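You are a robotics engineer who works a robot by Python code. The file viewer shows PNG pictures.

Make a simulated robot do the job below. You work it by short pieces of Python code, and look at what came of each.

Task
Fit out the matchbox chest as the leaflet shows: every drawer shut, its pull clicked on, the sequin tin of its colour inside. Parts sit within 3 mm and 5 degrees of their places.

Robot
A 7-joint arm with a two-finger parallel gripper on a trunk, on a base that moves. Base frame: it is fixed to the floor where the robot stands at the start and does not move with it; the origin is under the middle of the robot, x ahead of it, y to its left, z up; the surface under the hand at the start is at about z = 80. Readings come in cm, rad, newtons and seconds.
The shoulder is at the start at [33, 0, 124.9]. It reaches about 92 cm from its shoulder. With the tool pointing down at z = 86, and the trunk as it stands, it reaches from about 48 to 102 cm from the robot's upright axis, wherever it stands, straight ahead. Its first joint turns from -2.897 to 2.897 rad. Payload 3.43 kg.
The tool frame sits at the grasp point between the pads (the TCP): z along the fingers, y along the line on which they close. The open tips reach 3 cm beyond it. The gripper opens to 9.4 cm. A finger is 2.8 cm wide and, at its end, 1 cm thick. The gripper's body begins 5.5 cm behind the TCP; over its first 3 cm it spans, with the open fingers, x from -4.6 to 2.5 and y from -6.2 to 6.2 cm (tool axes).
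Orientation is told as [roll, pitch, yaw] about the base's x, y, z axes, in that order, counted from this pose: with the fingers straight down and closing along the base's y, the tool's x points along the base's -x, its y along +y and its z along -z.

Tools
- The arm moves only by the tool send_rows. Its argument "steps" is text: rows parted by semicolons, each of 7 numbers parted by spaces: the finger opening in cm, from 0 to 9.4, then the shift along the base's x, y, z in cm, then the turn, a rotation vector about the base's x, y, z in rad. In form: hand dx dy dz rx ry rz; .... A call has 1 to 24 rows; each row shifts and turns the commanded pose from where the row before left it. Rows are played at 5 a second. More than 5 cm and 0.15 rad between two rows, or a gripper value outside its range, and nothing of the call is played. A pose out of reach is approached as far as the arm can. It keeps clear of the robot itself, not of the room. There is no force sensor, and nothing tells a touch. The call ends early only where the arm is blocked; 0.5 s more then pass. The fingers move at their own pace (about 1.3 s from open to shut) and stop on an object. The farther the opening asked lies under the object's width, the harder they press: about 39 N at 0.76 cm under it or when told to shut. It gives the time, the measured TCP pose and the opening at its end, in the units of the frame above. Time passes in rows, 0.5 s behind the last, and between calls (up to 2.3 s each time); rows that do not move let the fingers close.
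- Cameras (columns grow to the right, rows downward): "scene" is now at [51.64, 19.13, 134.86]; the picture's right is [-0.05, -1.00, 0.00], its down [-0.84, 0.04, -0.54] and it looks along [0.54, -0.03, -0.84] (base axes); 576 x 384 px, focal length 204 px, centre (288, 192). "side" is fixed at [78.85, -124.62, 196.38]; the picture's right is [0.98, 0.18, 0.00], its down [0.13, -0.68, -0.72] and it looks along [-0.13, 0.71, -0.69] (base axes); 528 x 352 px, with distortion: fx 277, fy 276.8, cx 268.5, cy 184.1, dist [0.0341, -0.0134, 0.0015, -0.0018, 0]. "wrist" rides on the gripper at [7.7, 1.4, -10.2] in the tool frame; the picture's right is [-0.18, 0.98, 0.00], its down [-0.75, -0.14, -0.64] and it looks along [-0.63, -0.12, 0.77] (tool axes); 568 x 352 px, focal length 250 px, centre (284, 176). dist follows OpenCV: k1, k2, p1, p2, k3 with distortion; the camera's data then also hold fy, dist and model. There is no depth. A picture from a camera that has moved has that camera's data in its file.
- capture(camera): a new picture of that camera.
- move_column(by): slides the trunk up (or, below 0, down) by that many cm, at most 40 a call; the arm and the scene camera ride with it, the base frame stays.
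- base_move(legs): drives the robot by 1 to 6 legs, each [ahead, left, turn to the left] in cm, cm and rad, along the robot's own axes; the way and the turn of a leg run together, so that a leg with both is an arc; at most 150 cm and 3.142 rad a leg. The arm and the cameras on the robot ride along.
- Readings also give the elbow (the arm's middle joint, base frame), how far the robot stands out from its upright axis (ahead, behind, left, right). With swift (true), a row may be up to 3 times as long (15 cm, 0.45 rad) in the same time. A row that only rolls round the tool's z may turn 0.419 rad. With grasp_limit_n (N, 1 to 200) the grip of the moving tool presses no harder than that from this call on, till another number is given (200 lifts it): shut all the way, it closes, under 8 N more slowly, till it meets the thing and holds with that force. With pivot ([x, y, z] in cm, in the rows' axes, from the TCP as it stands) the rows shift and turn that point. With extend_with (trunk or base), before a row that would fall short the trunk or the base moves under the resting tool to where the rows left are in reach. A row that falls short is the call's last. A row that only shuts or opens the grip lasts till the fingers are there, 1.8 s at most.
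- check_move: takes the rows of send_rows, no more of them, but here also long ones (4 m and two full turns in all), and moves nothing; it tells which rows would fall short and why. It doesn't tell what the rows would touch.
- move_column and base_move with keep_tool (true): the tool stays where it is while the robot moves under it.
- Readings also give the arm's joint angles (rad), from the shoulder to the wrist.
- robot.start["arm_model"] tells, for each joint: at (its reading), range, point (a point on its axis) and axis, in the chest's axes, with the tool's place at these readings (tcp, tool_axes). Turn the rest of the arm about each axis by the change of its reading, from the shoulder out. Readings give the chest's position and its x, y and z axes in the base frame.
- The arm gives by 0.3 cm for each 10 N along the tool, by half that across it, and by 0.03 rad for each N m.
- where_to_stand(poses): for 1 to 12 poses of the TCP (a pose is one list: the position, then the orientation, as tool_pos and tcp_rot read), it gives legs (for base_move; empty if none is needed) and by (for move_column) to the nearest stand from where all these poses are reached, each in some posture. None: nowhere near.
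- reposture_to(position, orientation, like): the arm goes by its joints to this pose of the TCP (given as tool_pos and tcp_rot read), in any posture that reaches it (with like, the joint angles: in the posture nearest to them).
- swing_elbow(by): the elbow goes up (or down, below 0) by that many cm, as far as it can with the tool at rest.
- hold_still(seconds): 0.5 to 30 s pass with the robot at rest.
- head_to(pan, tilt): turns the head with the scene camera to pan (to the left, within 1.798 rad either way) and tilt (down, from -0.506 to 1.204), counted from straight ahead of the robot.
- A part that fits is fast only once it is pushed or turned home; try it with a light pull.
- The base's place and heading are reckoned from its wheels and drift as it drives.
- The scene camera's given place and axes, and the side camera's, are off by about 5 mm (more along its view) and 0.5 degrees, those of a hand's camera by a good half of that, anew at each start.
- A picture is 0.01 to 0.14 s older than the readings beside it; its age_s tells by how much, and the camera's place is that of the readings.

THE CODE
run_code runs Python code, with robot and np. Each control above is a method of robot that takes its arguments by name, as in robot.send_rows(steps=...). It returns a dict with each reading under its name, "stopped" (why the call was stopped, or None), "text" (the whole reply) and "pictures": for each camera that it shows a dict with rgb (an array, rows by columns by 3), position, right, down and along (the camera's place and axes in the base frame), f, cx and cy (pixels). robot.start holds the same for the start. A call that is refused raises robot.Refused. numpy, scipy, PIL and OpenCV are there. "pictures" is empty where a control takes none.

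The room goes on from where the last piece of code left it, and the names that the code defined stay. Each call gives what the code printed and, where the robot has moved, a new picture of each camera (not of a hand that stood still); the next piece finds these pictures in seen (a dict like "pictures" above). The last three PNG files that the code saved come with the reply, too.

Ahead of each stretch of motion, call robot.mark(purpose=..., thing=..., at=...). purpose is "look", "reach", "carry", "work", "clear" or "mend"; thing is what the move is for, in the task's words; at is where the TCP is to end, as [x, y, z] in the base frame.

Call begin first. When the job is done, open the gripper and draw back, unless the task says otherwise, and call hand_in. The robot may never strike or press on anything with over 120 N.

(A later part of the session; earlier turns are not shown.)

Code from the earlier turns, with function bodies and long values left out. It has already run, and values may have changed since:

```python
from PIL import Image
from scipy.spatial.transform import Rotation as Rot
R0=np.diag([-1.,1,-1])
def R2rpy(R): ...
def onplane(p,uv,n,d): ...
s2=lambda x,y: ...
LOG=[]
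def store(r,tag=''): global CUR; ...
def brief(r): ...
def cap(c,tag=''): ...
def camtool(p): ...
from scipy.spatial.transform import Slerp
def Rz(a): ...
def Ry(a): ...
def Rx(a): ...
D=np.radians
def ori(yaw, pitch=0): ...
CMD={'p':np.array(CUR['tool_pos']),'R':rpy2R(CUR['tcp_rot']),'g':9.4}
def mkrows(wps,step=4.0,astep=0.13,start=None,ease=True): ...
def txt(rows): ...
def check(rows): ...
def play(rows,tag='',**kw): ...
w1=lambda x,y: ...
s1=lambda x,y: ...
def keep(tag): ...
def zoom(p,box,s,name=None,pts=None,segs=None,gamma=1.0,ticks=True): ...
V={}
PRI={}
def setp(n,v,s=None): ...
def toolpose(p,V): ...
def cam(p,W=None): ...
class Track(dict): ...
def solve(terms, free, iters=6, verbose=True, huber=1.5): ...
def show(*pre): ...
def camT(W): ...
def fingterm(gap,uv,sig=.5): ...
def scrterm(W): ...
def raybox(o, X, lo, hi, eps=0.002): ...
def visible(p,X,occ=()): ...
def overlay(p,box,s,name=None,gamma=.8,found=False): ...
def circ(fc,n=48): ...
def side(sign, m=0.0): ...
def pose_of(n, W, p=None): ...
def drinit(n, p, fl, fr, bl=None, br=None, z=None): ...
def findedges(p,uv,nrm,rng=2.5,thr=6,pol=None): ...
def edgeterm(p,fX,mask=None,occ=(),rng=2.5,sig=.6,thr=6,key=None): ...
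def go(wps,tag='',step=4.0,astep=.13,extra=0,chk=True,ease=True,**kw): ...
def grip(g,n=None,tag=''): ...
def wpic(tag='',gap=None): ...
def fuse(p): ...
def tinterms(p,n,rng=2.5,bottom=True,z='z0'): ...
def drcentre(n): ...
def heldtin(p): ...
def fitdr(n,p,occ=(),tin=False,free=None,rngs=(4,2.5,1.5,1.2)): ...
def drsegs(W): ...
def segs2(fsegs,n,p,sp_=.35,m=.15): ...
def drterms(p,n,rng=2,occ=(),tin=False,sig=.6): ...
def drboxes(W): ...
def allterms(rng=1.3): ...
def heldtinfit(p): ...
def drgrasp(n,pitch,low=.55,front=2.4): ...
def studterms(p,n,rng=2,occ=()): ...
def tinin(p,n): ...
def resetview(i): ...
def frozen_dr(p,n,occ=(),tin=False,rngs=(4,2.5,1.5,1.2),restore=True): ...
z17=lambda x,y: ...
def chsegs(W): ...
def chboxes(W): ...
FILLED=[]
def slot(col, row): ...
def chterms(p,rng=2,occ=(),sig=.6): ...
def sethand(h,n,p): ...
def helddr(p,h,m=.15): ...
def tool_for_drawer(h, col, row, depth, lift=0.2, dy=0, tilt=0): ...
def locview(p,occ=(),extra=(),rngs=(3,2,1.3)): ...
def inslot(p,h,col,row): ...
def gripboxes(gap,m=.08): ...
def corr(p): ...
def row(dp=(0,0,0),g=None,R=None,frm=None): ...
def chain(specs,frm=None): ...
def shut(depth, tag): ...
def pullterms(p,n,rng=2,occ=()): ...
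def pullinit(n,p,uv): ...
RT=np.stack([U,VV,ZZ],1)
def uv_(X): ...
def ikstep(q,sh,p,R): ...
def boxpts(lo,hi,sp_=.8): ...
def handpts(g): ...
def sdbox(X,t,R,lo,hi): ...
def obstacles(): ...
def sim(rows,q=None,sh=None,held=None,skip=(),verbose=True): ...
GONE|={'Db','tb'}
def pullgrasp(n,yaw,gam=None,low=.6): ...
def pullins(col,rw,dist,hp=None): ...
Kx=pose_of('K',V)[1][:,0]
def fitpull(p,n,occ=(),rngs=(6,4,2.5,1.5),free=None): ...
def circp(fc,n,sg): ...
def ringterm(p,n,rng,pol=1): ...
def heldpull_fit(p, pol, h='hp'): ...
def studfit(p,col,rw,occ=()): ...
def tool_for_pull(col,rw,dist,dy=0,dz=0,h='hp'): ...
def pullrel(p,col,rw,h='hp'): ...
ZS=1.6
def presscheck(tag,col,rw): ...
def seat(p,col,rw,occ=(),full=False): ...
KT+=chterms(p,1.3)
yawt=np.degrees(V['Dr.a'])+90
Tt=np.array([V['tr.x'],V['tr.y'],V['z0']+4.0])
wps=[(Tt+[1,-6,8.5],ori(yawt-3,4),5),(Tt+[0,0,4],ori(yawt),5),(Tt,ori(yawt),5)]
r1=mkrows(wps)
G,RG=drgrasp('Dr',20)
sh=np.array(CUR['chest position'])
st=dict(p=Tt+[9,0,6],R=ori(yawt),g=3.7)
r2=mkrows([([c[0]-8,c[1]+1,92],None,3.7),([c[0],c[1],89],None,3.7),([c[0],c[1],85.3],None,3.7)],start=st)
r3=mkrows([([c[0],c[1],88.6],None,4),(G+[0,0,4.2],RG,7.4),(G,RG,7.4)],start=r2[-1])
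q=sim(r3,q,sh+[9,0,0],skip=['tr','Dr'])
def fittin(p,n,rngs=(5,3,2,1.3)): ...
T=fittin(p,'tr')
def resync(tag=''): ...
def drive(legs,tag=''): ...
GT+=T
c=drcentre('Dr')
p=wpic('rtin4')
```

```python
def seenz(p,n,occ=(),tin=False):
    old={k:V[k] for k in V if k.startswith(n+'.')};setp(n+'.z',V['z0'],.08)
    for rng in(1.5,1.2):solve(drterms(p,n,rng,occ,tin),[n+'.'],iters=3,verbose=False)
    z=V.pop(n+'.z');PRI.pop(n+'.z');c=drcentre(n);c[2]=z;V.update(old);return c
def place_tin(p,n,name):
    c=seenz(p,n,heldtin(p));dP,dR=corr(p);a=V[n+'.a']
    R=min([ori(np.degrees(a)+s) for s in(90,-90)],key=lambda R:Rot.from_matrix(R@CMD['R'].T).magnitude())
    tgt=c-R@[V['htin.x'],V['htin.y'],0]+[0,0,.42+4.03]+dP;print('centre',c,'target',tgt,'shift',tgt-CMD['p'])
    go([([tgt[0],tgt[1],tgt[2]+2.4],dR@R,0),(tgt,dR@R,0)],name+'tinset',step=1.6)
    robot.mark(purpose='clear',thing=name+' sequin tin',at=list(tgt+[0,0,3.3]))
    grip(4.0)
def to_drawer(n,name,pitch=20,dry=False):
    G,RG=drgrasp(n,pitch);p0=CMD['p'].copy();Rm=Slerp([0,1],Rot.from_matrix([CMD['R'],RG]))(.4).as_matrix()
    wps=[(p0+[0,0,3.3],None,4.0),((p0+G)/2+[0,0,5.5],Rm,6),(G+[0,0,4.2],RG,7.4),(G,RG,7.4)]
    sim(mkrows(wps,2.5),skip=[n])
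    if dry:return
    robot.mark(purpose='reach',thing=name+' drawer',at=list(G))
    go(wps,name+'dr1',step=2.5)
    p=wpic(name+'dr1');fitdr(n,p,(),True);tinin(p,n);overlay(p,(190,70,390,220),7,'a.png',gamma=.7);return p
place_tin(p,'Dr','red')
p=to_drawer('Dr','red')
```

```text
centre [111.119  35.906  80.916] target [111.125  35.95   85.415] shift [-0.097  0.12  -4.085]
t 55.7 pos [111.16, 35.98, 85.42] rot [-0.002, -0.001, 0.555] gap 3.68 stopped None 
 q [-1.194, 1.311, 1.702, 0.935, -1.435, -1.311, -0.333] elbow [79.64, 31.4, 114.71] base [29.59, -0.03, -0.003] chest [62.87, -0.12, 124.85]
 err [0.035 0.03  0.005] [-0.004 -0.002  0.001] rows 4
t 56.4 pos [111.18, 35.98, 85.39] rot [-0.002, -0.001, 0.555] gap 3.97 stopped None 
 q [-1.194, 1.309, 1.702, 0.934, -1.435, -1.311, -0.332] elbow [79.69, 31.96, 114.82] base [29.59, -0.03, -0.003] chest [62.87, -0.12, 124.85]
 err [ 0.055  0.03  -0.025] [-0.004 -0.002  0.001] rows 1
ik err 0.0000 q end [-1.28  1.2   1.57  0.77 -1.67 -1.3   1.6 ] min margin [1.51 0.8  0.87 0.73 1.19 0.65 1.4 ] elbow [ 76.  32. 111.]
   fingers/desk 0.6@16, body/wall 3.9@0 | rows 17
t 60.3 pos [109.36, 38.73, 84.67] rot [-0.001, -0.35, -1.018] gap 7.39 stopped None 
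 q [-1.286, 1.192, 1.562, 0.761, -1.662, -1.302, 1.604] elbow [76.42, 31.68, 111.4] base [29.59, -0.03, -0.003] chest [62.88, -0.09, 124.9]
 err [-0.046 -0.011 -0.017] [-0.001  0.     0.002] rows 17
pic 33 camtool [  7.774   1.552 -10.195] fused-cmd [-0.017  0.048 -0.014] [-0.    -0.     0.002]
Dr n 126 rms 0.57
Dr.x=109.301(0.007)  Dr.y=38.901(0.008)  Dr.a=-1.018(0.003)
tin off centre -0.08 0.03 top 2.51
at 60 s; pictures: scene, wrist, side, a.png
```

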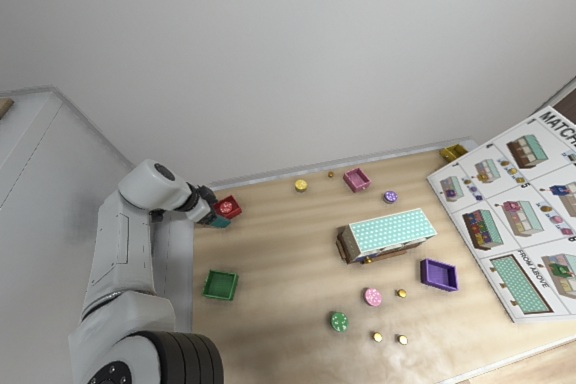

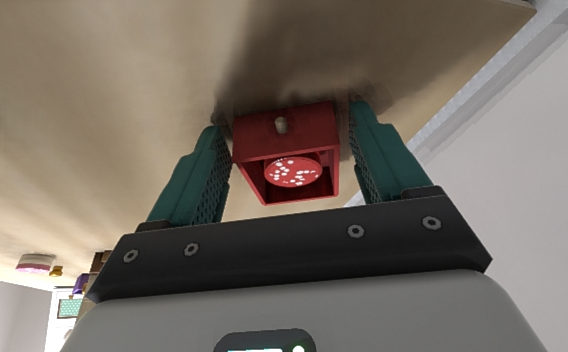

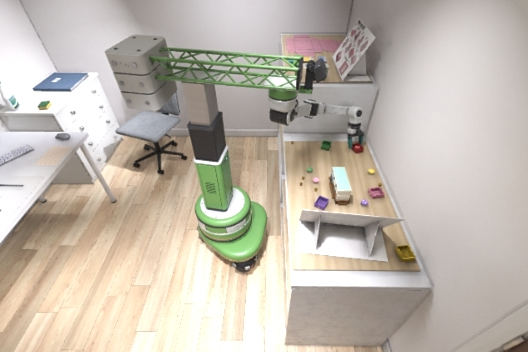

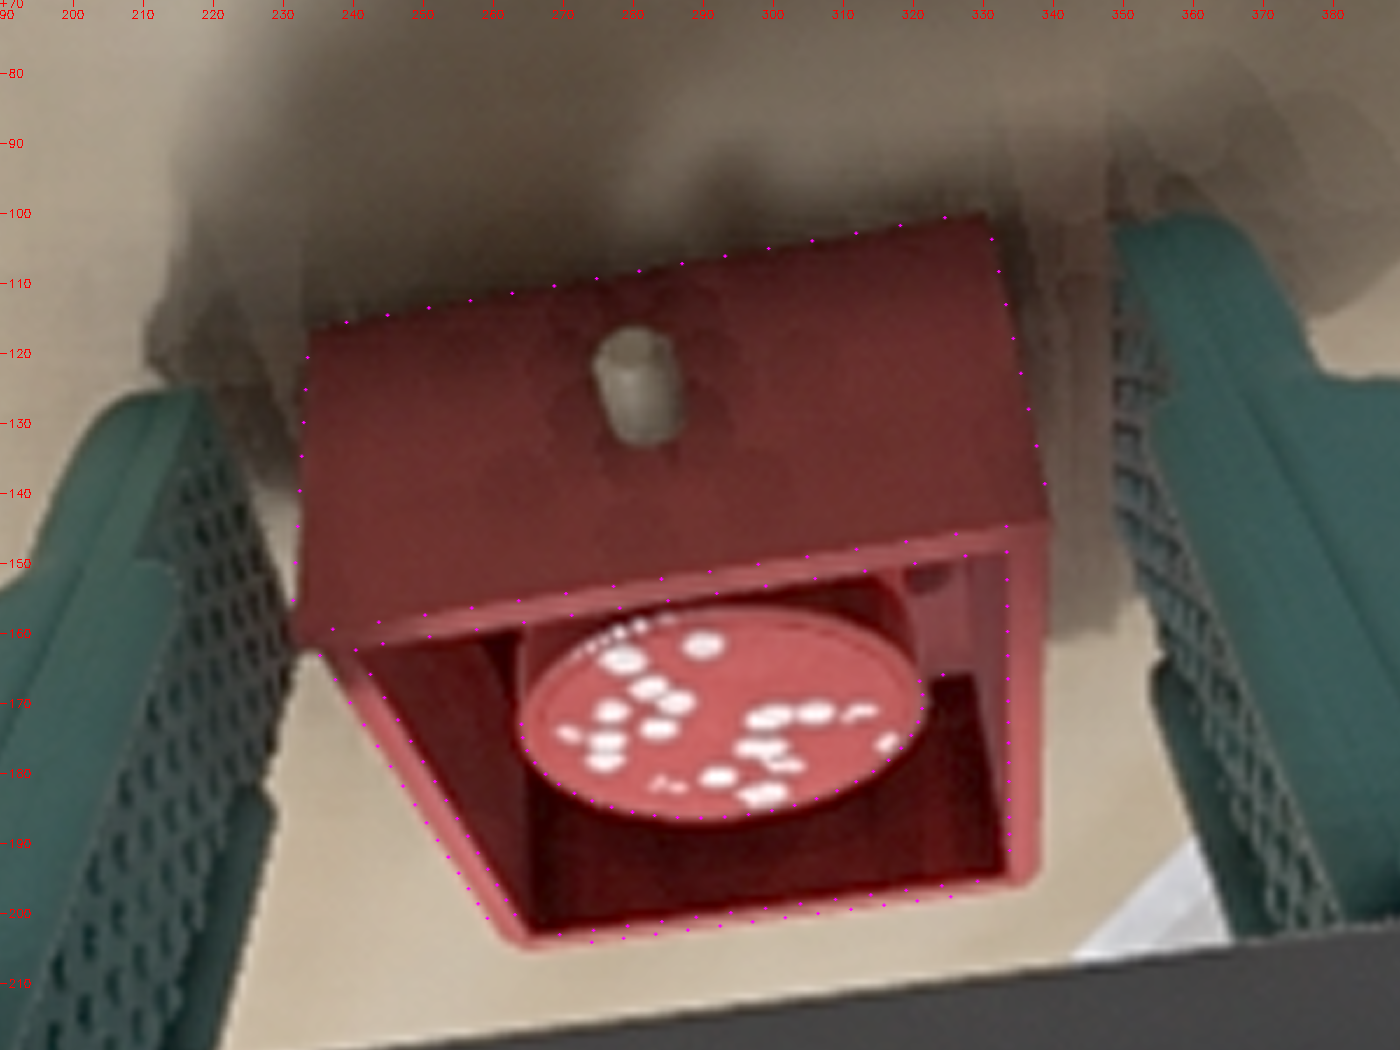

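```python
def handpose_dr(h,n,p):
    # pose in the hand from the picture before the grip (height as seen), squared up by the pads
    old={k:V[k] for k in V if k.startswith(n+'.')};setp(n+'.z',V['z0'],.08)
    for rng in(1.5,1.2):solve(drterms(p,n,rng,(),True),[n+'.'],iters=3,verbose=False)
    sethand(h,n,p);V.pop(n+'.z');PRI.pop(n+'.z');V.update(old)
    setp(h+'.y',.02,.02);setp(h+'.a',0,.002);setp(h+'.c',0,.002);setp(h+'.b',V[h+'.b'],.006);setp(h+'.x',V[h+'.x'],.06);setp(h+'.z',V[h+'.z'],.06);show(h+'.')
def heldpts(h):
    X=boxpts(np.array([-.8,-2.9,0]),np.array([6.75,2.9,3.2]));Rh=R0@Rz(V[h+'.a'])@Ry(V[h+'.b'])@Rx(V[h+'.c'])
    return X@Rh.T+[V[h+'.'+k] for k in'xyz']
handpose_dr('hr','Dr',p)
grip(0,20);GONE.add('Dr')
P,R=tool_for_drawer('hr',0,0,-1.0)
robot.mark(purpose='carry',thing='red drawer',at=list(P))
G=CMD['p'].copy()
wps=[(G+[0,0,3.5],None,0),(G+[-3,-4,8],ori(-48,20),0)]
sim([dict(r,gap=5.8) for r in mkrows(wps,3.5)],held=heldpts('hr'))
go(wps,'rdr2',step=3.5)
drive([[-9,0,0]],'standA2')
wps=[([86,12,94],ori(-12,20),0),(P-2.3*Kx+[0,3,5],R,0),(P-.6*Kx+[0,0,1],R,0),(P,R,0)]
sim([dict(r,gap=5.8) for r in mkrows(wps,3.5,.12)],held=heldpts('hr'));None
```

```text
hr.x=1.451(0.000)  hr.y=0.020(0.000)  hr.z=3.544(0.000)  hr.a=0.000(0.000)  hr.b=0.349(0.000)  hr.c=0.000(0.000)
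t 61.9 pos [109.4, 38.76, 84.62] rot [-0.001, -0.35, -1.018] gap 5.75 stopped None 
 q [-1.283, 1.192, 1.56, 0.756, -1.66, -1.302, 1.607] elbow [76.23, 31.76, 111.67] base [29.59, -0.03, -0.003] chest [62.88, -0.09, 124.9]
 err [-0.006  0.019 -0.067] [-0.001  0.     0.002] rows 1
ik err 0.0002 q end [-1.5   1.28  1.58  1.26 -1.61 -1.31  1.12] min margin [1.36 0.89 0.99 0.78 1.2  0.67 1.44] elbow [ 69.  35. 114.]
   held/desk 2.2@0, fingers/desk 2.7@0 | rows 4
t 63.1 pos [106.38, 34.74, 92.6] rot [0.001, -0.35, -0.839] gap 5.75 stopped None 
 q [-1.504, 1.276, 1.581, 1.26, -1.609, -1.309, 1.124] elbow [69.2, 34.73, 114.2] base [29.59, -0.03, -0.003] chest [62.82, -0.07, 124.89]
 err [-0.026 -0.001 -0.087] [-0.    -0.001 -0.001] rows 4
t 64.4 pos [97.51, 34.85, 92.58] rot [0.001, -0.35, -0.841] gap 5.75 stopped None 
 q [-1.503, 1.276, 1.58, 1.258, -1.609, -1.309, 1.126] elbow [60.24, 35.36, 114.07] base [21.01, -0.04, -0.003] chest [53.83, -0.03, 124.92]
resync [97.429 34.826 92.598] [ 0.003 -0.351 -0.84 ] pic 34
ik err 0.0001 q end [-1.02  0.88  1.73  2.27 -0.58 -1.81 -1.28] min margin [1.11 0.89 0.83 0.13 1.28 0.09 1.7 ] elbow [ 72.  22. 101.]
   held/chest 1.0@15, held/PD 1.1@15, held/plinth 1.9@15, held/pull10 2.2@13, fingers/Dv 2.3@15, fingers/tp 2.5@15, fingers/PD 2.5@15, held/tp 3.0@15, held/desk 3.1@15 | rows 16
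at 64 s; pictures: scene, wrist, side
```

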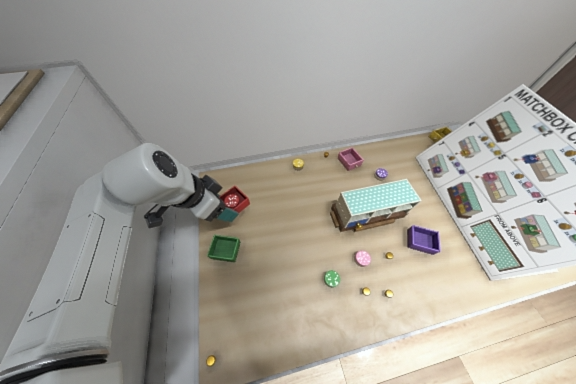

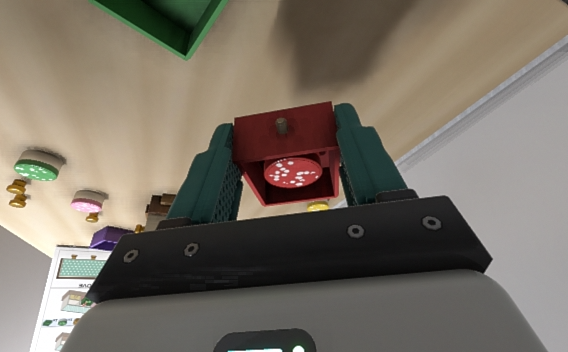

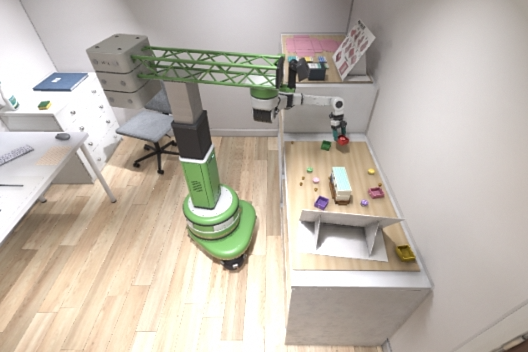

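```python
def newview(tag,sp_=.15,sr=.003):
    p=wpic(tag);p['filled']=list(FILLED);cam(p)
    for k in'xyz':PRI['v%d.%s'%(p['id'],k)]=(0,sp_);PRI['v%d.r%s'%(p['id'],k)]=(0,sr)
    return p
go(wps,'rdr3',step=3.5,astep=.12)
p=newview('rdr3',.12,.002)
fitdr('hr',p,(),True,rngs=(2,1.5,1.2))
T=locview(p,helddr(p,'hr',.1));inslot(p,'hr',0,0)
overlay(p,(130,90,440,240),5,'a.png',gamma=.7);None
```

```text
t 68.6 pos [87.53, -8.58, 87.73] rot [0.0, -0.352, 0.167] gap 5.75 stopped None 
 q [-0.93, 1.056, 1.806, 2.26, -0.674, -1.702, -1.466] elbow [76.01, 23.16, 105.92] base [21.14, 0.09, -0.009] chest [53.97, -0.07, 124.91]
 err [ 0.046 -0.172 -0.   ] [ 0.    -0.003 -0.004] rows 16
pic 35 camtool [  7.827   1.399 -10.098] fused-cmd [-0.008 -0.085 -0.025] [ 0.003 -0.002 -0.003]
hr n 89 rms 0.39
hr.x=1.451(0.016)  hr.y=0.011(0.010)  hr.z=3.446(0.024)  hr.a=-0.001(0.002)  hr.b=0.351(0.002)  hr.c=-0.000(0.002)
loc n 7 rms 1.15
v35.x=-0.057(0.086)  v35.rx=-0.000(0.002)  v35.y=-0.075(0.068)  v35.ry=0.000(0.002)  v35.z=-0.132(0.074)  v35.rz=0.000(0.002)
back [-1.116 -0.174  0.139]
front [-7.872 -0.147  0.136]
ang (yaw,pitch,roll deg) [-0.225 -0.024  0.12 ]
at 69 s; pictures: scene, wrist, side, a.png
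```

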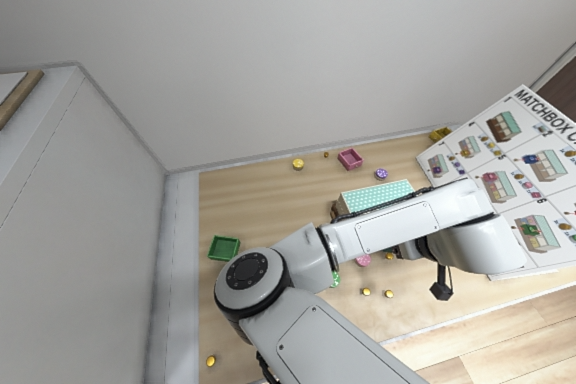

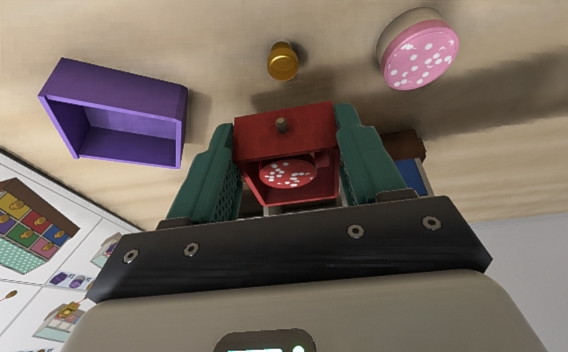

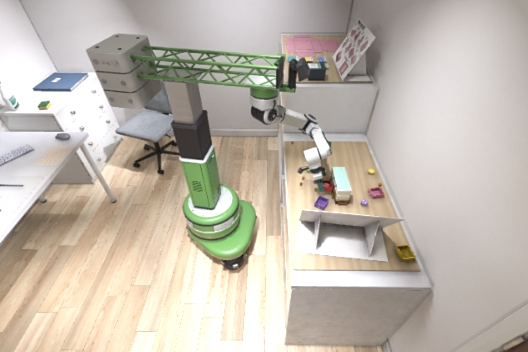

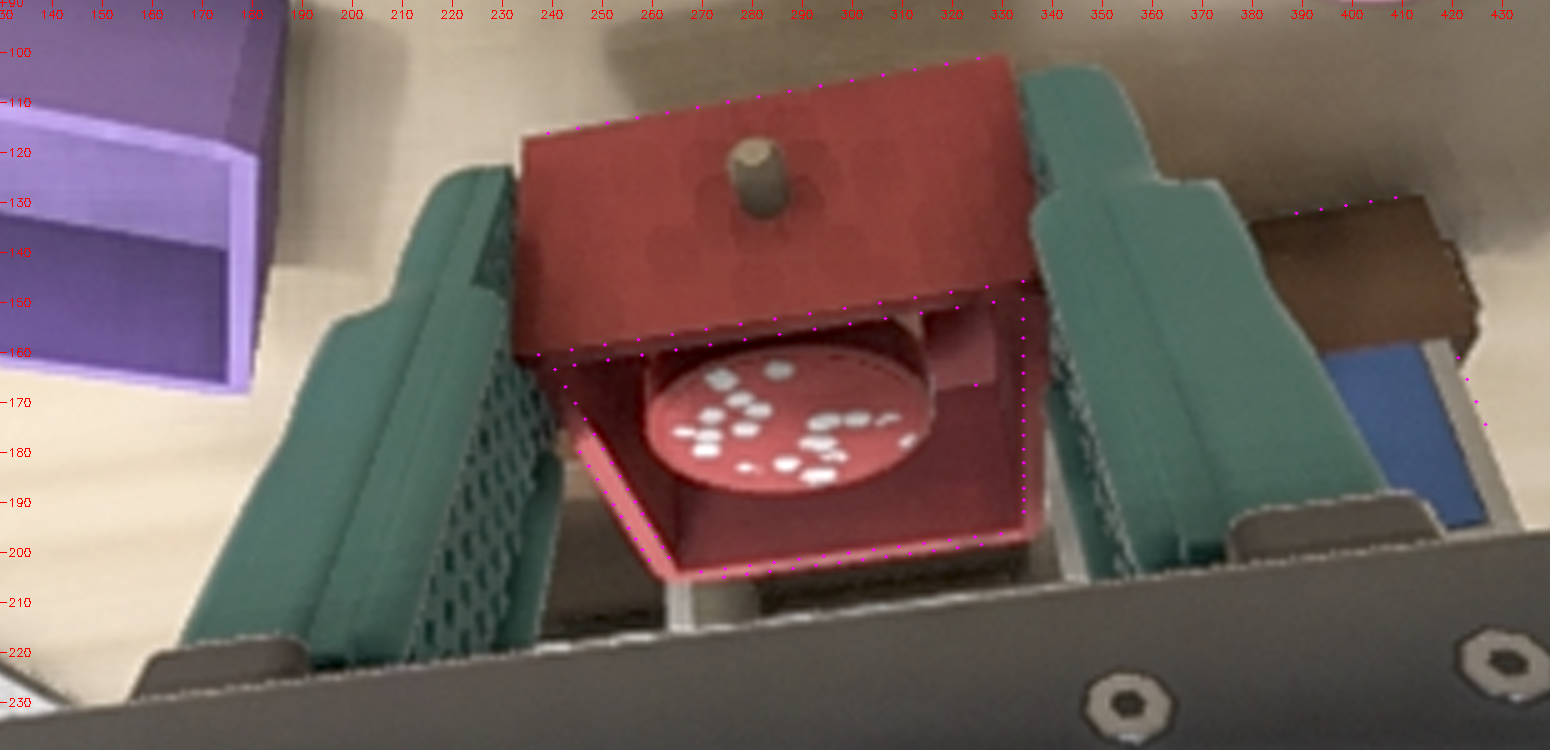

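```python
def tinin(p,n,zfix=2.46,verbose=True):
    setp('ti.x',V['dr.L']/2,.6);setp('ti.y',0,.6);setp('ti.z',zfix,.02)
    def g(W):
        t,R=pose_of(n,W,p);return t+R@[W['ti.x'],W['ti.y'],W['ti.z']],W['tin.R'],R
    for rng in(6,4,2,1.2):
        t,R=pose_of(n,V,p);T=[edgeterm(p,circp(g,48,-1),side(-1,-.1),[(t,R,drboxes(V))],rng=rng,key='ti')];solve(T,['ti.'],iters=3,verbose=False)
    r=T[0](V);o=np.array([V['ti.x']-V['dr.L']/2,V['ti.y']]);print(p['id'],'tin off centre',o.round(2),'top',round(V['ti.z'],2),len(r),np.sqrt((r**2).mean()).round(2));return o
tinin(LOG[34],'hr');tinin(LOG[35],'hr')
old={k:V[k] for k in V if k.startswith('hb.')}
fitdr('hb',LOG[18],(),True,rngs=(2,1.5,1.2))
for i in(16,17,18,19):tinin(LOG[i],'hb')
Image.fromarray(np.hstack([overlay(LOG[i],(240,140,345,210),7,gamma=.7) for i in(34,35)])).save('a.png')
Image.fromarray(np.vstack([np.hstack([zoom(LOG[i],(240,140,345,210),7,gamma=.6) for i in ii]) for ii in((16,17),(18,19))])).save('b.png')
zoom(p,(0,170,130,300),8,'c.png');None
```

```text
34 tin off centre [-0.01 -0.01] top 2.47 28 0.51
35 tin off centre [-0.02 -0.34] top 2.47 27 0.56
hb n 87 rms 0.45
hb.x=1.481(0.020)  hb.y=0.021(0.017)  hb.z=3.564(0.030)  hb.a=-0.007(0.005)  hb.b=0.348(0.003)  hb.c=-0.012(0.007)
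16 tin off centre [-0.11 -0.09] top 2.47 28 0.58
17 tin off centre [-0.11 -0.09] top 2.47 28 0.6
18 tin off centre [-0.14 -0.09] top 2.47 27 0.5
19 tin off centre [-0.27 -0.05] top 2.47 12 1.24
at 69 s; pictures: a.png, b.png, c.png
```

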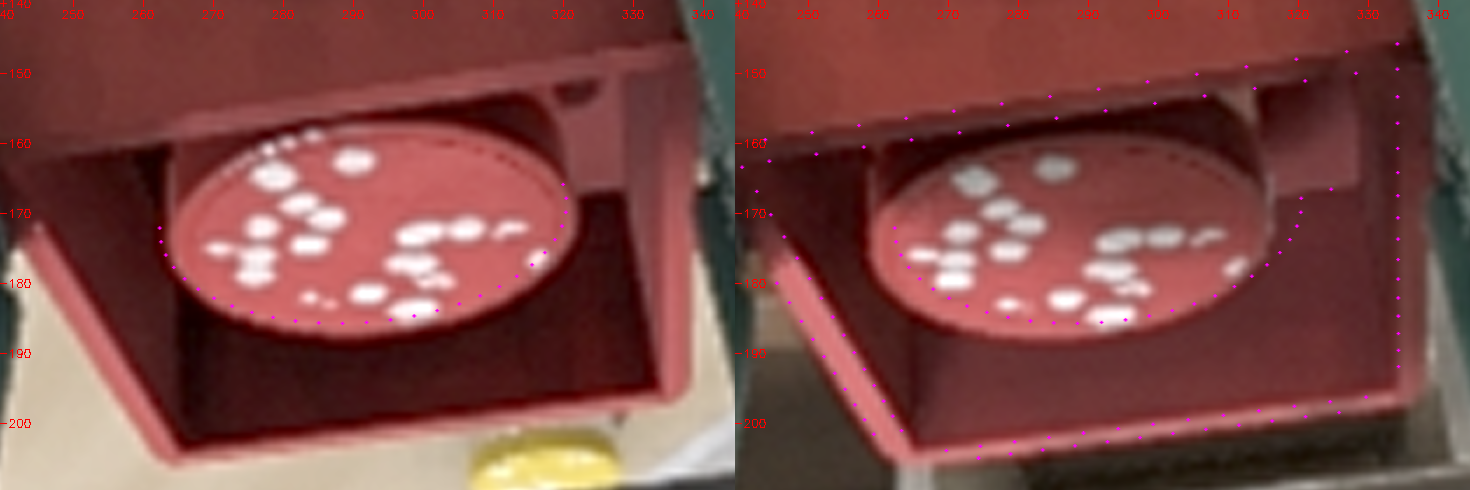

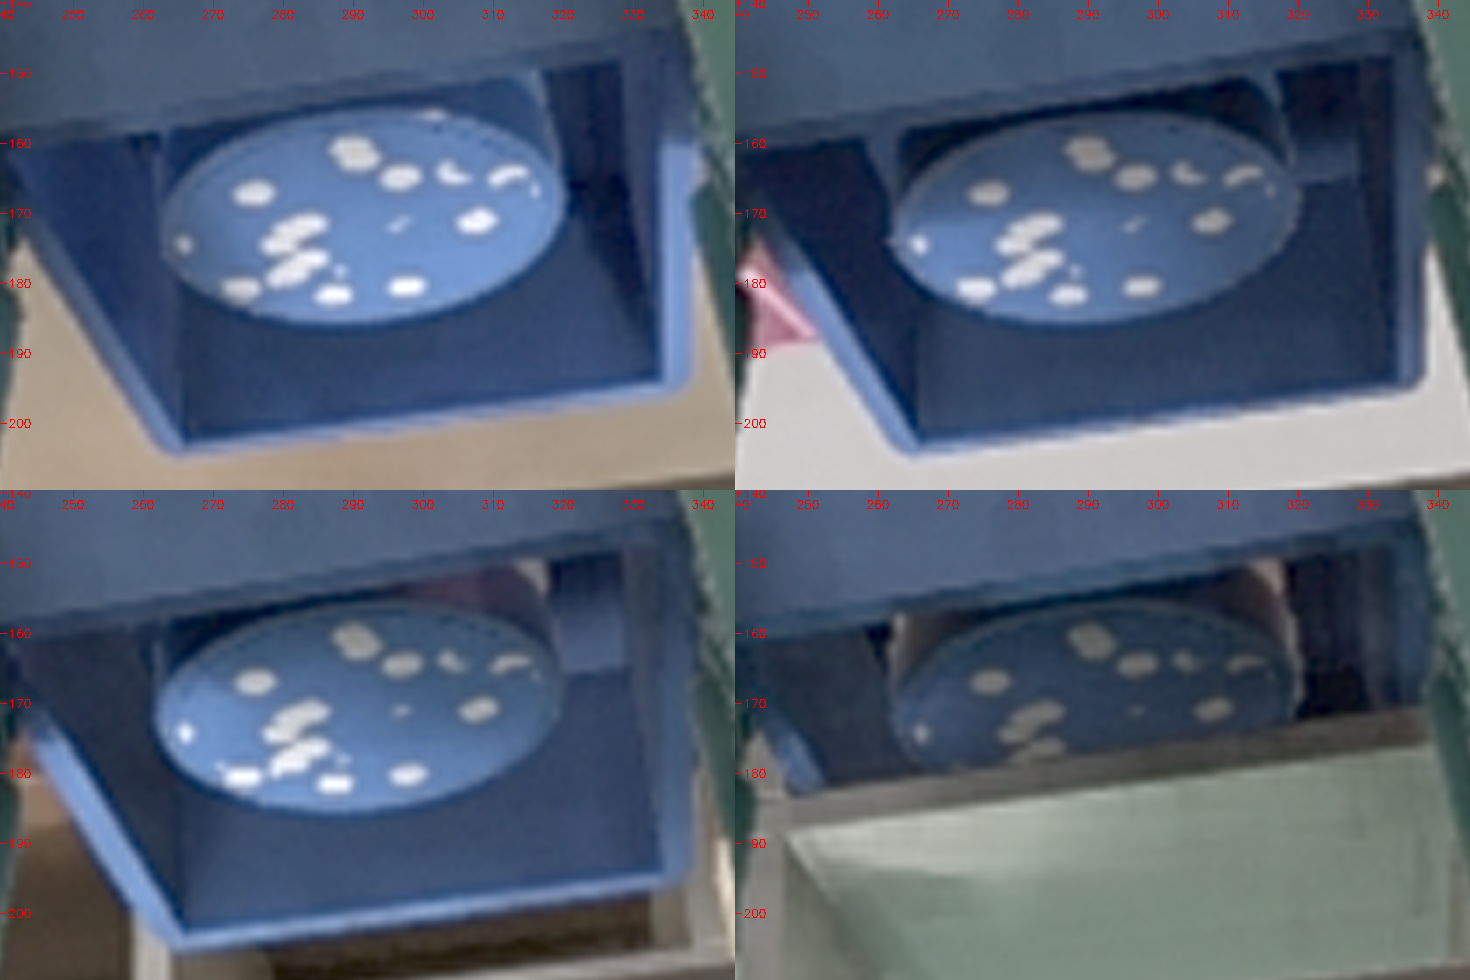

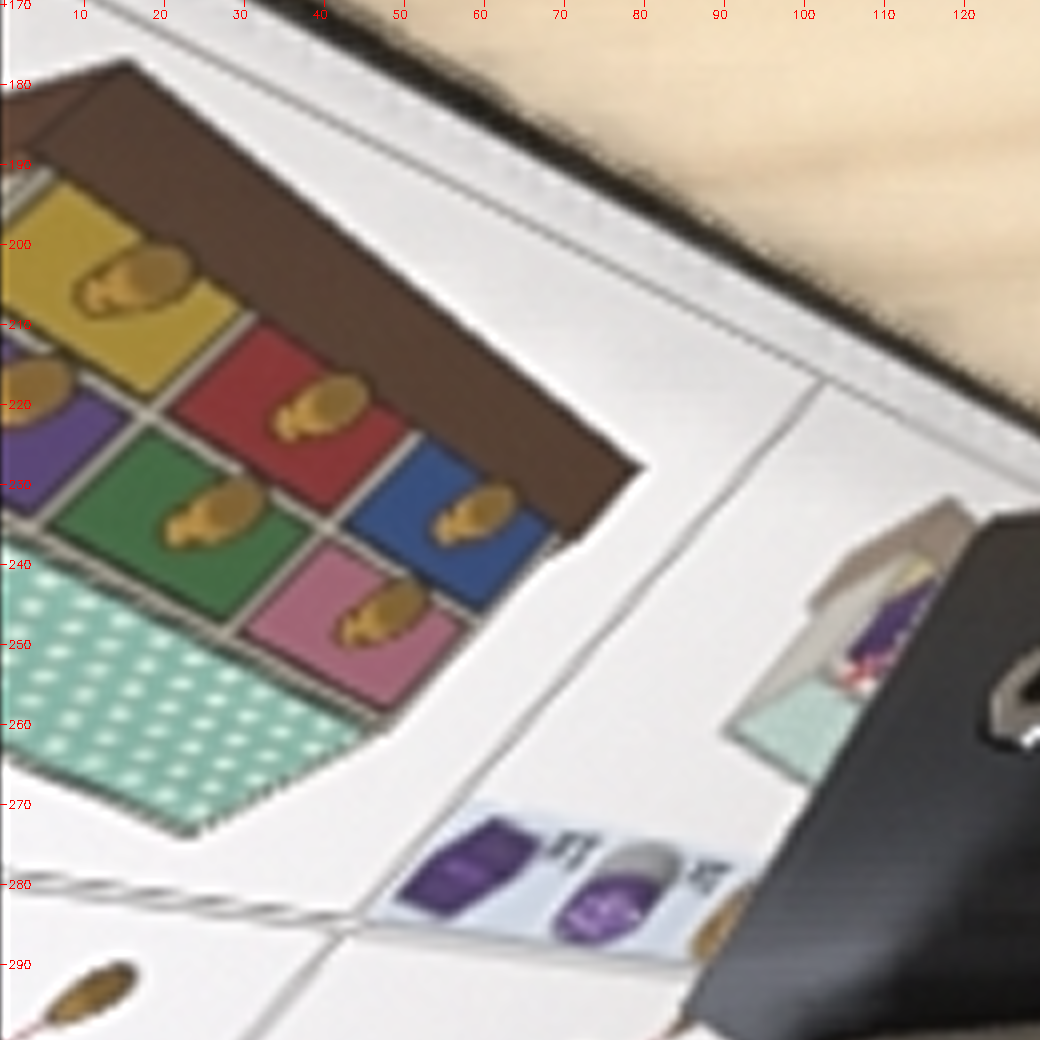

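```python
p=LOG[35];resetview(35)
ex=[lambda r:drterms(p,'Dv',r)[0],lambda r:tinterms(p,'tp',r)[0],lambda r:tinterms(p,'tp',r)[1],lambda r:pullterms(p,'PD',r)[0],lambda r:pullterms(p,'PD',r)[1]]
T=locview(p,helddr(p,'hr',.1),ex,rngs=(5,3,2,1.3));print([(len(f(V)),np.sqrt((f(V)**2).mean()).round(2)) for f in T]);inslot(p,'hr',0,0)
overlay(p,(30,0,470,240),3.6,'a.png',gamma=.7)
def tool_for_desk(h,u,v,yaw,lift=0.03):
    Rd=Rz(D(yaw));Rh=R0@Rz(V[h+'.a'])@Ry(V[h+'.b'])@Rx(V[h+'.c']);Rt=Rd@Rh.T
    return RT@[u,v,V['z0']+lift]-Rt@[V[h+'.'+k] for k in'xyz'],Rt
for (u,v,yw) in[(70.5,-29,10),(73,-30,-10),(78,4,10)]:
    Q,RQ=tool_for_desk('hr',u,v,yw);print(u,v,Q)
    r1=mkrows([(CMD['p']-2.5*Kx+[0,0,1],None,5.8),(Q+[0,0,3],RQ,5.8),(Q,RQ,5.8)],2.5);q=sim(r1,held=heldpts('hr'))
    c=RT@[u,v,V['z0']+4.45]+Rz(D(yw))@[3.38,0,0]
    for s in(90,-90):
        r2=mkrows([(Q+[0,0,4],None,7),(c+[0,0,4],ori(yw+s),4),(c,ori(yw+s),4)],2.5,start=r1[-1]);sim(r2,q)
```

```text
loc n 236 rms 0.7
v35.x=-0.143(0.008)  v35.rx=-0.002(0.001)  v35.y=-0.103(0.009)  v35.ry=-0.002(0.001)  v35.z=-0.122(0.007)  v35.rz=0.003(0.001)
[(6, np.float64(0.92)), (145, np.float64(0.41)), (26, np.float64(1.07)), (22, np.float64(0.63)), (20, np.float64(1.17)), (17, np.float64(1.09))]
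back [-1.2   -0.175  0.16 ]
front [-7.955 -0.167  0.145]
ang (yaw,pitch,roll deg) [-0.07  -0.129  0.025]
70.5 -29 [ 74.604 -16.466  84.604]
ik err 0.0001 q end [-0.57  0.97  2.    2.37 -0.54 -1.9  -1.97] min margin [1.93 1.11 0.57 0.13 2.18 0.03 1.03] elbow [ 81.  13. 103.]
   held/desk 0.0@8, fingers/desk 0.5@8, held/Dv 1.8@3, held/PD 1.8@0, fingers/PD 2.3@0, held/chest 2.3@0, held/pull10 2.5@0, held/plinth 2.9@0, fingers/Dv 3.1@1 | rows 9
ik err 0.0921 q end [-0.89  0.66  1.74  2.22 -0.72 -1.98 -2.97] min margin [1.93 1.1  0.62 0.13 1.98 0.02 0.03] elbow [71. 15. 95.]
   fingers/desk 1.5@16 | rows 17
ik err 0.0000 q end [-0.43  1.46  2.11  2.16 -1.16 -1.2  -0.44] min margin [2.31 0.63 0.46 0.13 1.62 0.06 0.92] elbow [ 89.  12. 119.]
   fingers/desk 1.5@16 | rows 17
73 -30 [ 77.235 -17.084  84.604]
ik err 0.0000 q end [-0.7   0.96  1.98  2.37 -0.52 -1.74 -1.5 ] min margin [1.93 1.11 0.58 0.14 2.18 0.16 1.46] elbow [ 79.  16. 103.]
   held/desk 0.0@7, fingers/desk 0.5@7, held/Dv 0.9@3, held/PD 1.9@0, fingers/PD 2.3@0, held/chest 2.4@0, held/pull10 2.5@0, held/plinth 2.9@0, fingers/Dv 3.0@1 | rows 8
ik err 0.0000 q end [-0.74  0.76  1.67  2.12 -0.81 -1.89 -2.69] min margin [2.12 1.19 0.63 0.13 1.98 0.02 0.27] elbow [75. 14. 98.]
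   fingers/desk 1.5@16, fingers/Dv 2.1@16 | rows 17
ik err 0.0000 q end [-0.47  1.35  2.    2.07 -1.16 -1.32  0.04] min margin [2.17 0.75 0.57 0.13 1.62 0.17 1.5 ] elbow [ 87.  13. 115.]
   fingers/desk 1.5@16, fingers/Dv 2.1@16 | rows 17
78 4 [76.337 17.331 84.604]
ik err 0.0001 q end [-1.74  1.55  2.25  2.34 -0.7  -0.93 -1.09] min margin [1.12 0.55 0.32 0.04 2.09 0.24 1.47] elbow [ 51.  37. 122.]
   held/desk 0.0@14, fingers/desk 0.5@14, held/tg 1.7@9, held/PD 1.8@0, held/tp 2.0@6, held/PB 2.0@6, fingers/PD 2.3@0, held/chest 2.5@0, fingers/tg 2.5@8 | rows 15
ik err 0.0000 q end [-1.74  1.24  1.93  2.09 -1.1  -1.44 -2.19] min margin [1.1  0.53 0.35 0.15 1.68 0.51 0.79] elbow [ 52.  35. 112.]
   fingers/desk 1.5@16 | rows 17
ik err 0.0001 q end [-1.18  1.89  2.54  2.07 -1.39 -0.57  0.57] min margin [1.11 0.14 0.02 0.15 1.36 1.07 1.91] elbow [ 70.  32. 134.]
   fingers/desk 1.5@16 | rows 17
at 69 s; pictures: a.png
```

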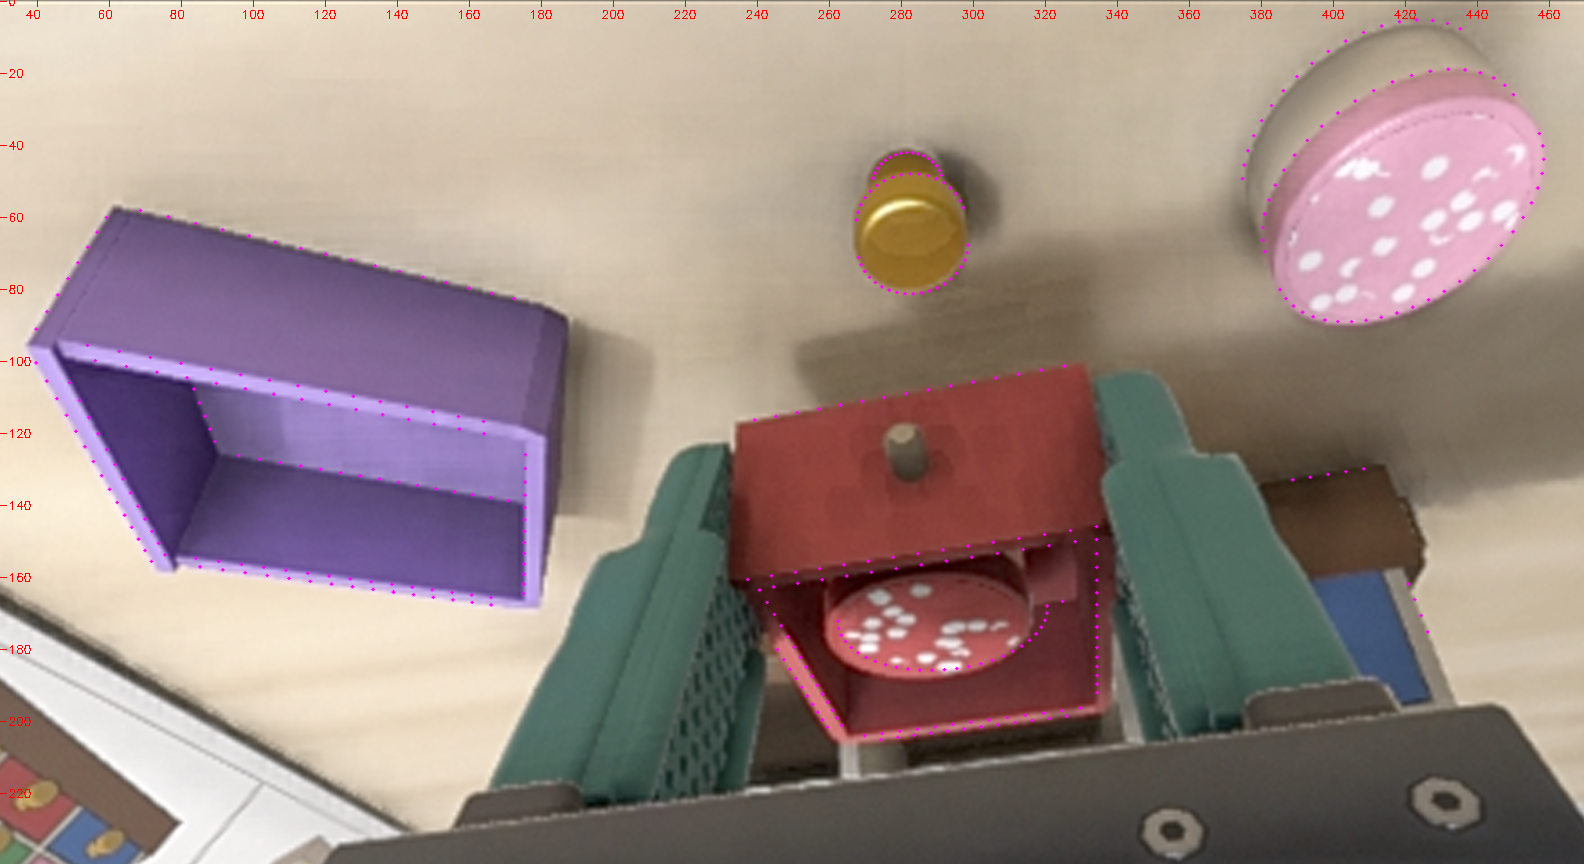

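```python
dP,dR=corr(p);print(dP)
Q,RQ=tool_for_desk('hr',71.5,-28.5,-5,lift=.02);Q=Q+dP
wps=[(CMD['p']-3.5*Kx+[0,0,1.2],None,0),(Q+[0,0,3.5],dR@RQ,0),(Q,dR@RQ,0)]
sim([dict(r,gap=5.8) for r in mkrows(wps,2.0)],held=heldpts('hr'))
robot.mark(purpose='mend',thing='red sequin tin, slid off the middle of its drawer',at=list(Q))
go(wps,'rmend1',step=2.0,astep=.08)
grip(7.0)
X=RT@[71.5,-28.5,0];setp('Dr.x',X[0]);setp('Dr.y',X[1]);setp('Dr.a',D(-5));GONE.discard('Dr')
p=wpic('rmend1');fitdr('Dr',p,(),True);o=tinin(p,'Dr')
t,Rd=pose_of('Dr',V);ct=t+Rd@[V['dr.L']/2+o[0],o[1],4.45];RY=ori(np.degrees(V['Dr.a'])-90)
p0=CMD['p'].copy();Rm=Slerp([0,1],Rot.from_matrix([CMD['R'],RY]))(.55).as_matrix()
wps=[(p0+[0,0,3.8],None,7),((p0+ct)/2+[0,0,4.6],Rm,5),(ct+[0,0,2.7],RY,4.0)]
sim(mkrows(wps,2.5))
go(wps,'rmend2',step=2.5)
p=wpic('rmend2');fitdr('Dr',p,(),True);o=tinin(p,'Dr');overlay(p,(200,50,380,200),7,'a.png',gamma=.7);print(drcentre('Dr'),toolpose(p,V)[0])
```

```text
[0.151 0.188 0.147]
ik err 0.0003 q end [-0.74  0.95  2.02  2.42 -0.49 -1.79 -1.59] min margin [1.93 1.11 0.54 0.09 2.18 0.1  1.39] elbow [ 78.  17. 102.]
   held/desk 0.1@9, fingers/desk 0.6@9, held/PD 1.7@0, held/Dv 1.7@3, held/chest 2.2@0, held/pull10 2.4@0, fingers/Dv 2.6@0, held/plinth 2.7@0, fingers/PD 2.8@0 | rows 10
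t 71.0 pos [75.53, -15.61, 84.66] rot [-0.007, -0.349, -0.085] gap 5.75 stopped None 
 q [-0.564, 1.134, 2.065, 2.403, -0.586, -1.684, -1.836] elbow [83.81, 14.54, 107.65] base [21.14, 0.09, -0.009] chest [53.9, -0.22, 124.83]
 err [-0.124  0.051 -0.081] [-0.005 -0.001 -0.001] rows 10
t 71.7 pos [75.63, -15.77, 84.57] rot [-0.003, -0.35, -0.088] gap 7.01 stopped None 
 q [-0.56, 1.133, 2.065, 2.402, -0.585, -1.691, -1.836] elbow [83.68, 14.39, 107.57] base [21.14, 0.09, -0.009] chest [53.9, -0.21, 124.82]
 err [-0.024 -0.109 -0.171] [-0.002 -0.002 -0.003] rows 1
pic 36 camtool [  7.865   1.521 -10.125] fused-cmd [-0.063 -0.032 -0.112] [ 0.    -0.002 -0.002]
Dr n 96 rms 0.78
Dr.x=75.579(0.010)  Dr.y=-15.709(0.009)  Dr.a=-0.094(0.003)
36 tin off centre [ 0.06 -0.33] top 2.47 27 0.57
ik err 0.0000 q end [-0.39  1.6   2.11  2.17 -1.27 -1.12 -0.17] min margin [2.3  0.57 0.46 0.1  1.59 0.25 1.17] elbow [ 89.  11. 124.]
   fingers/Dr 0.5@0, fingers/desk 2.5@0 | rows 15
t 75.8 pos [79.03, -16.56, 87.83] rot [-0.003, -0.001, -1.664] gap 4.06 stopped None 
 q [-0.394, 1.588, 2.098, 2.171, -1.272, -1.129, -0.176] elbow [89.7, 11.07, 123.37] base [21.14, 0.09, -0.009] chest [54.11, -0.15, 124.67]
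 err [ 0.059 -0.203 -0.159] [-0.001  0.003  0.001] rows 15
pic 37 camtool [  7.842   1.234 -10.152] fused-cmd [-0.005 -0.072 -0.072] [-0.001  0.002  0.001]
Dr n 98 rms 0.43
Dr.x=75.507(0.008)  Dr.y=-15.714(0.010)  Dr.a=-0.088(0.003)
37 tin off centre [ 0.07 -0.36] top 2.45 30 0.98
[ 78.866 -16.009  80.839] [ 78.966 -16.429  87.917]
at 76 s; pictures: scene, wrist, side, a.png
```

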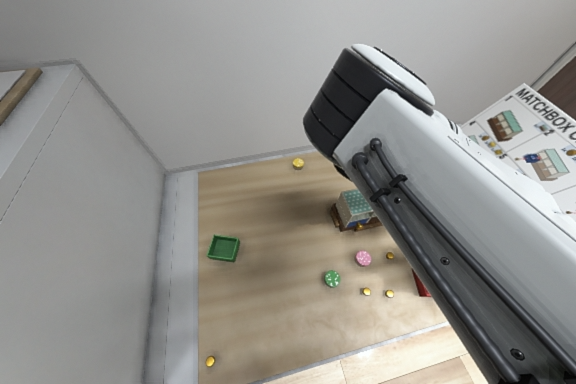

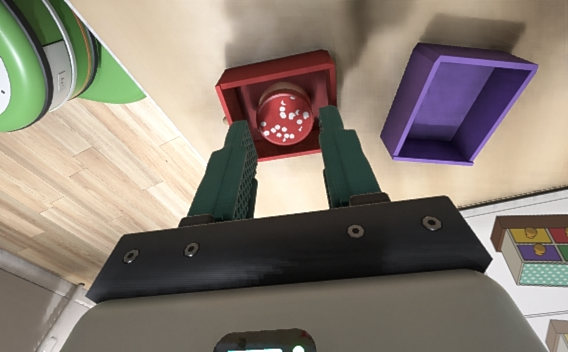

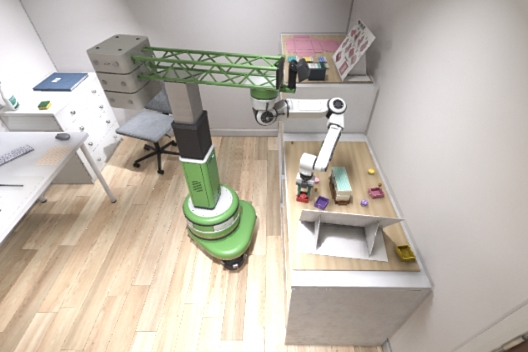

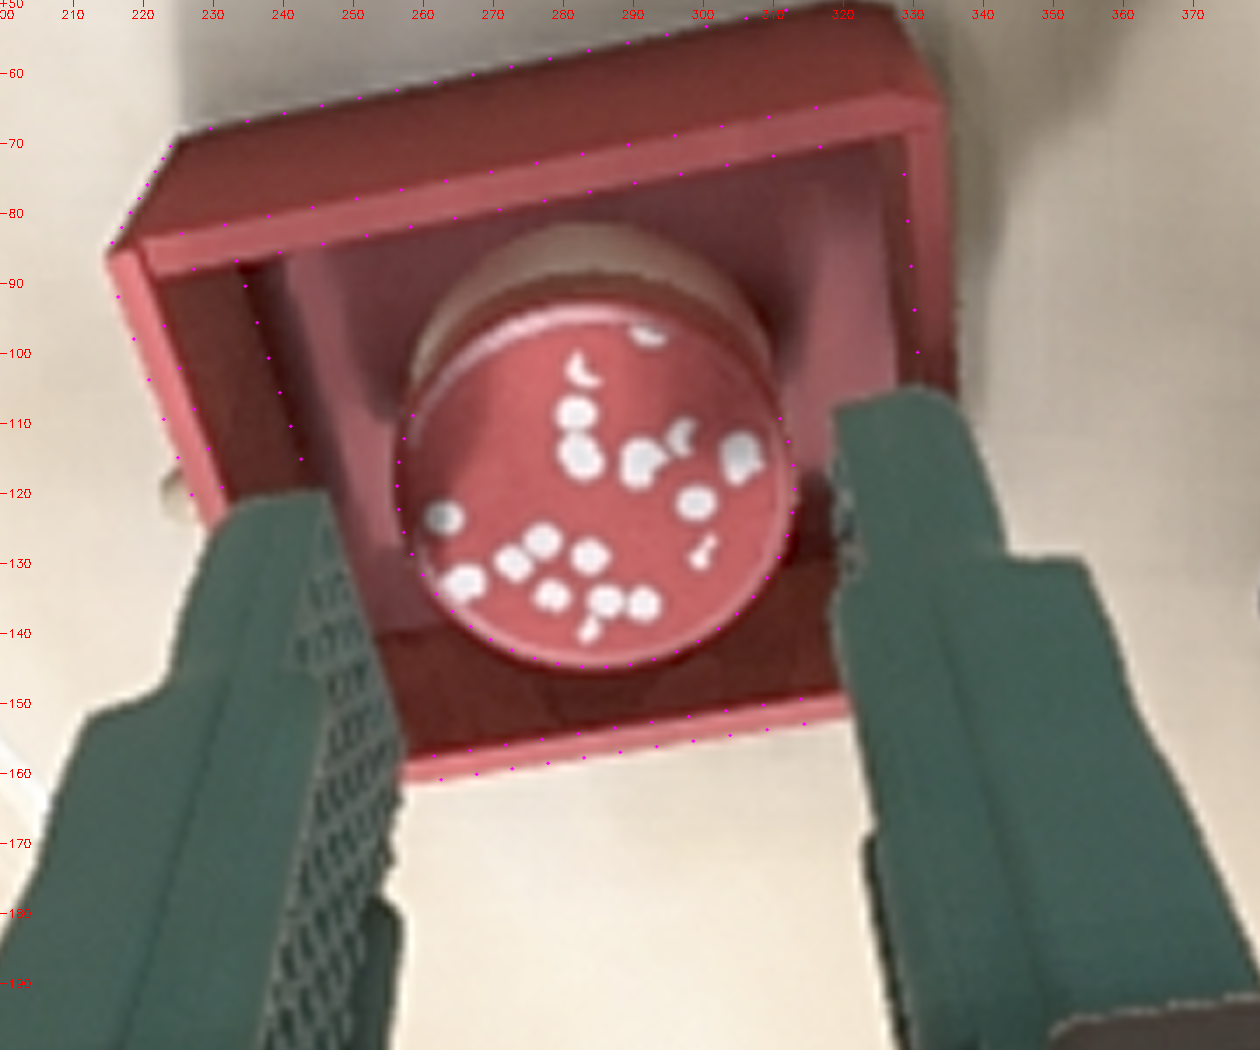

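```python
c=seenz(p,'Dr',(),True);dP,dR=corr(p);t,Rd=pose_of('Dr',V);RY=dR@ori(np.degrees(V['Dr.a'])-90)
A=c+Rd@[.03,-.35,4.75]+dP;print(A-CMD['p'])
go([(A+[0,0,1.7],RY,4.0),(A,RY,4.0)],'rmend3',step=1.0)
grip(0,10)
play(chain([(Rd@[0,0,.25],0),(Rd@[-.02,.35,0],0),(Rd@[0,0,-.23],0)]),'rmend4')
grip(4.0)
p=to_drawer('Dr','red')
```

```text
[-0.081  0.091 -2.26 ]
t 76.9 pos [78.81, -16.42, 85.76] rot [-0.003, -0.001, -1.664] gap 4.06 stopped None 
 q [-0.387, 1.546, 2.133, 2.14, -1.223, -1.119, -0.178] elbow [89.46, 10.7, 121.85] base [21.14, 0.09, -0.009] chest [54.11, -0.15, 124.67]
 err [-0.081 -0.154  0.031] [-0.001  0.005 -0.004] rows 4
t 77.9 pos [78.77, -16.47, 85.64] rot [-0.003, 0.0, -1.664] gap 3.68 stopped None 
 q [-0.379, 1.552, 2.143, 2.138, -1.222, -1.107, -0.185] elbow [89.4, 10.38, 122.04] base [21.14, 0.09, -0.009] chest [54.02, -0.14, 124.79]
 err [-0.121 -0.204 -0.089] [-0.     0.005 -0.004] rows 1
t 78.8 pos [78.9, -16.01, 85.79] rot [-0.003, -0.001, -1.664] gap 3.68 stopped None 
 q [-0.393, 1.555, 2.147, 2.145, -1.22, -1.105, -0.178] elbow [89.55, 10.98, 122.13] base [21.14, 0.09, -0.009] chest [54.02, -0.13, 124.76]
 err [-0.002 -0.095  0.041] [-0.001  0.005 -0.004] rows 3
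t 79.5 pos [78.92, -16.0, 85.76] rot [-0.003, -0.001, -1.664] gap 3.99 stopped None 
 q [-0.393, 1.553, 2.147, 2.143, -1.22, -1.103, -0.178] elbow [89.55, 10.98, 122.13] base [21.14, 0.09, -0.009] chest [54.02, -0.13, 124.76]
 err [ 0.018 -0.085  0.011] [-0.001  0.005 -0.004] rows 1
ik err 0.0000 q end [-0.52  1.18  2.08  2.4  -0.61 -1.67 -1.89] min margin [2.34 0.55 0.45 0.09 1.58 0.27 1.1 ] elbow [ 85.  14. 109.]
   fingers/desk 0.6@16 | rows 17
t 83.3 pos [75.57, -15.77, 84.52] rot [-0.001, -0.346, -0.09] gap 7.37 stopped None 
 q [-0.532, 1.159, 2.07, 2.4, -0.602, -1.676, -1.869] elbow [84.51, 13.89, 108.33] base [21.14, 0.09, -0.009] chest [54.02, -0.12, 124.77]
 err [ 0.004 -0.051 -0.167] [-0.001  0.003 -0.003] rows 17
pic 38 camtool [  7.859   1.451 -10.18 ] fused-cmd [-0.03  -0.012 -0.084] [ 0.001  0.003 -0.003]
Dr n 102 rms 0.63
Dr.x=75.539(0.010)  Dr.y=-15.675(0.009)  Dr.a=-0.092(0.003)
38 tin off centre [-0.01  0.08] top 2.47 28 0.49
at 83 s; pictures: scene, wrist, side, a.png
```

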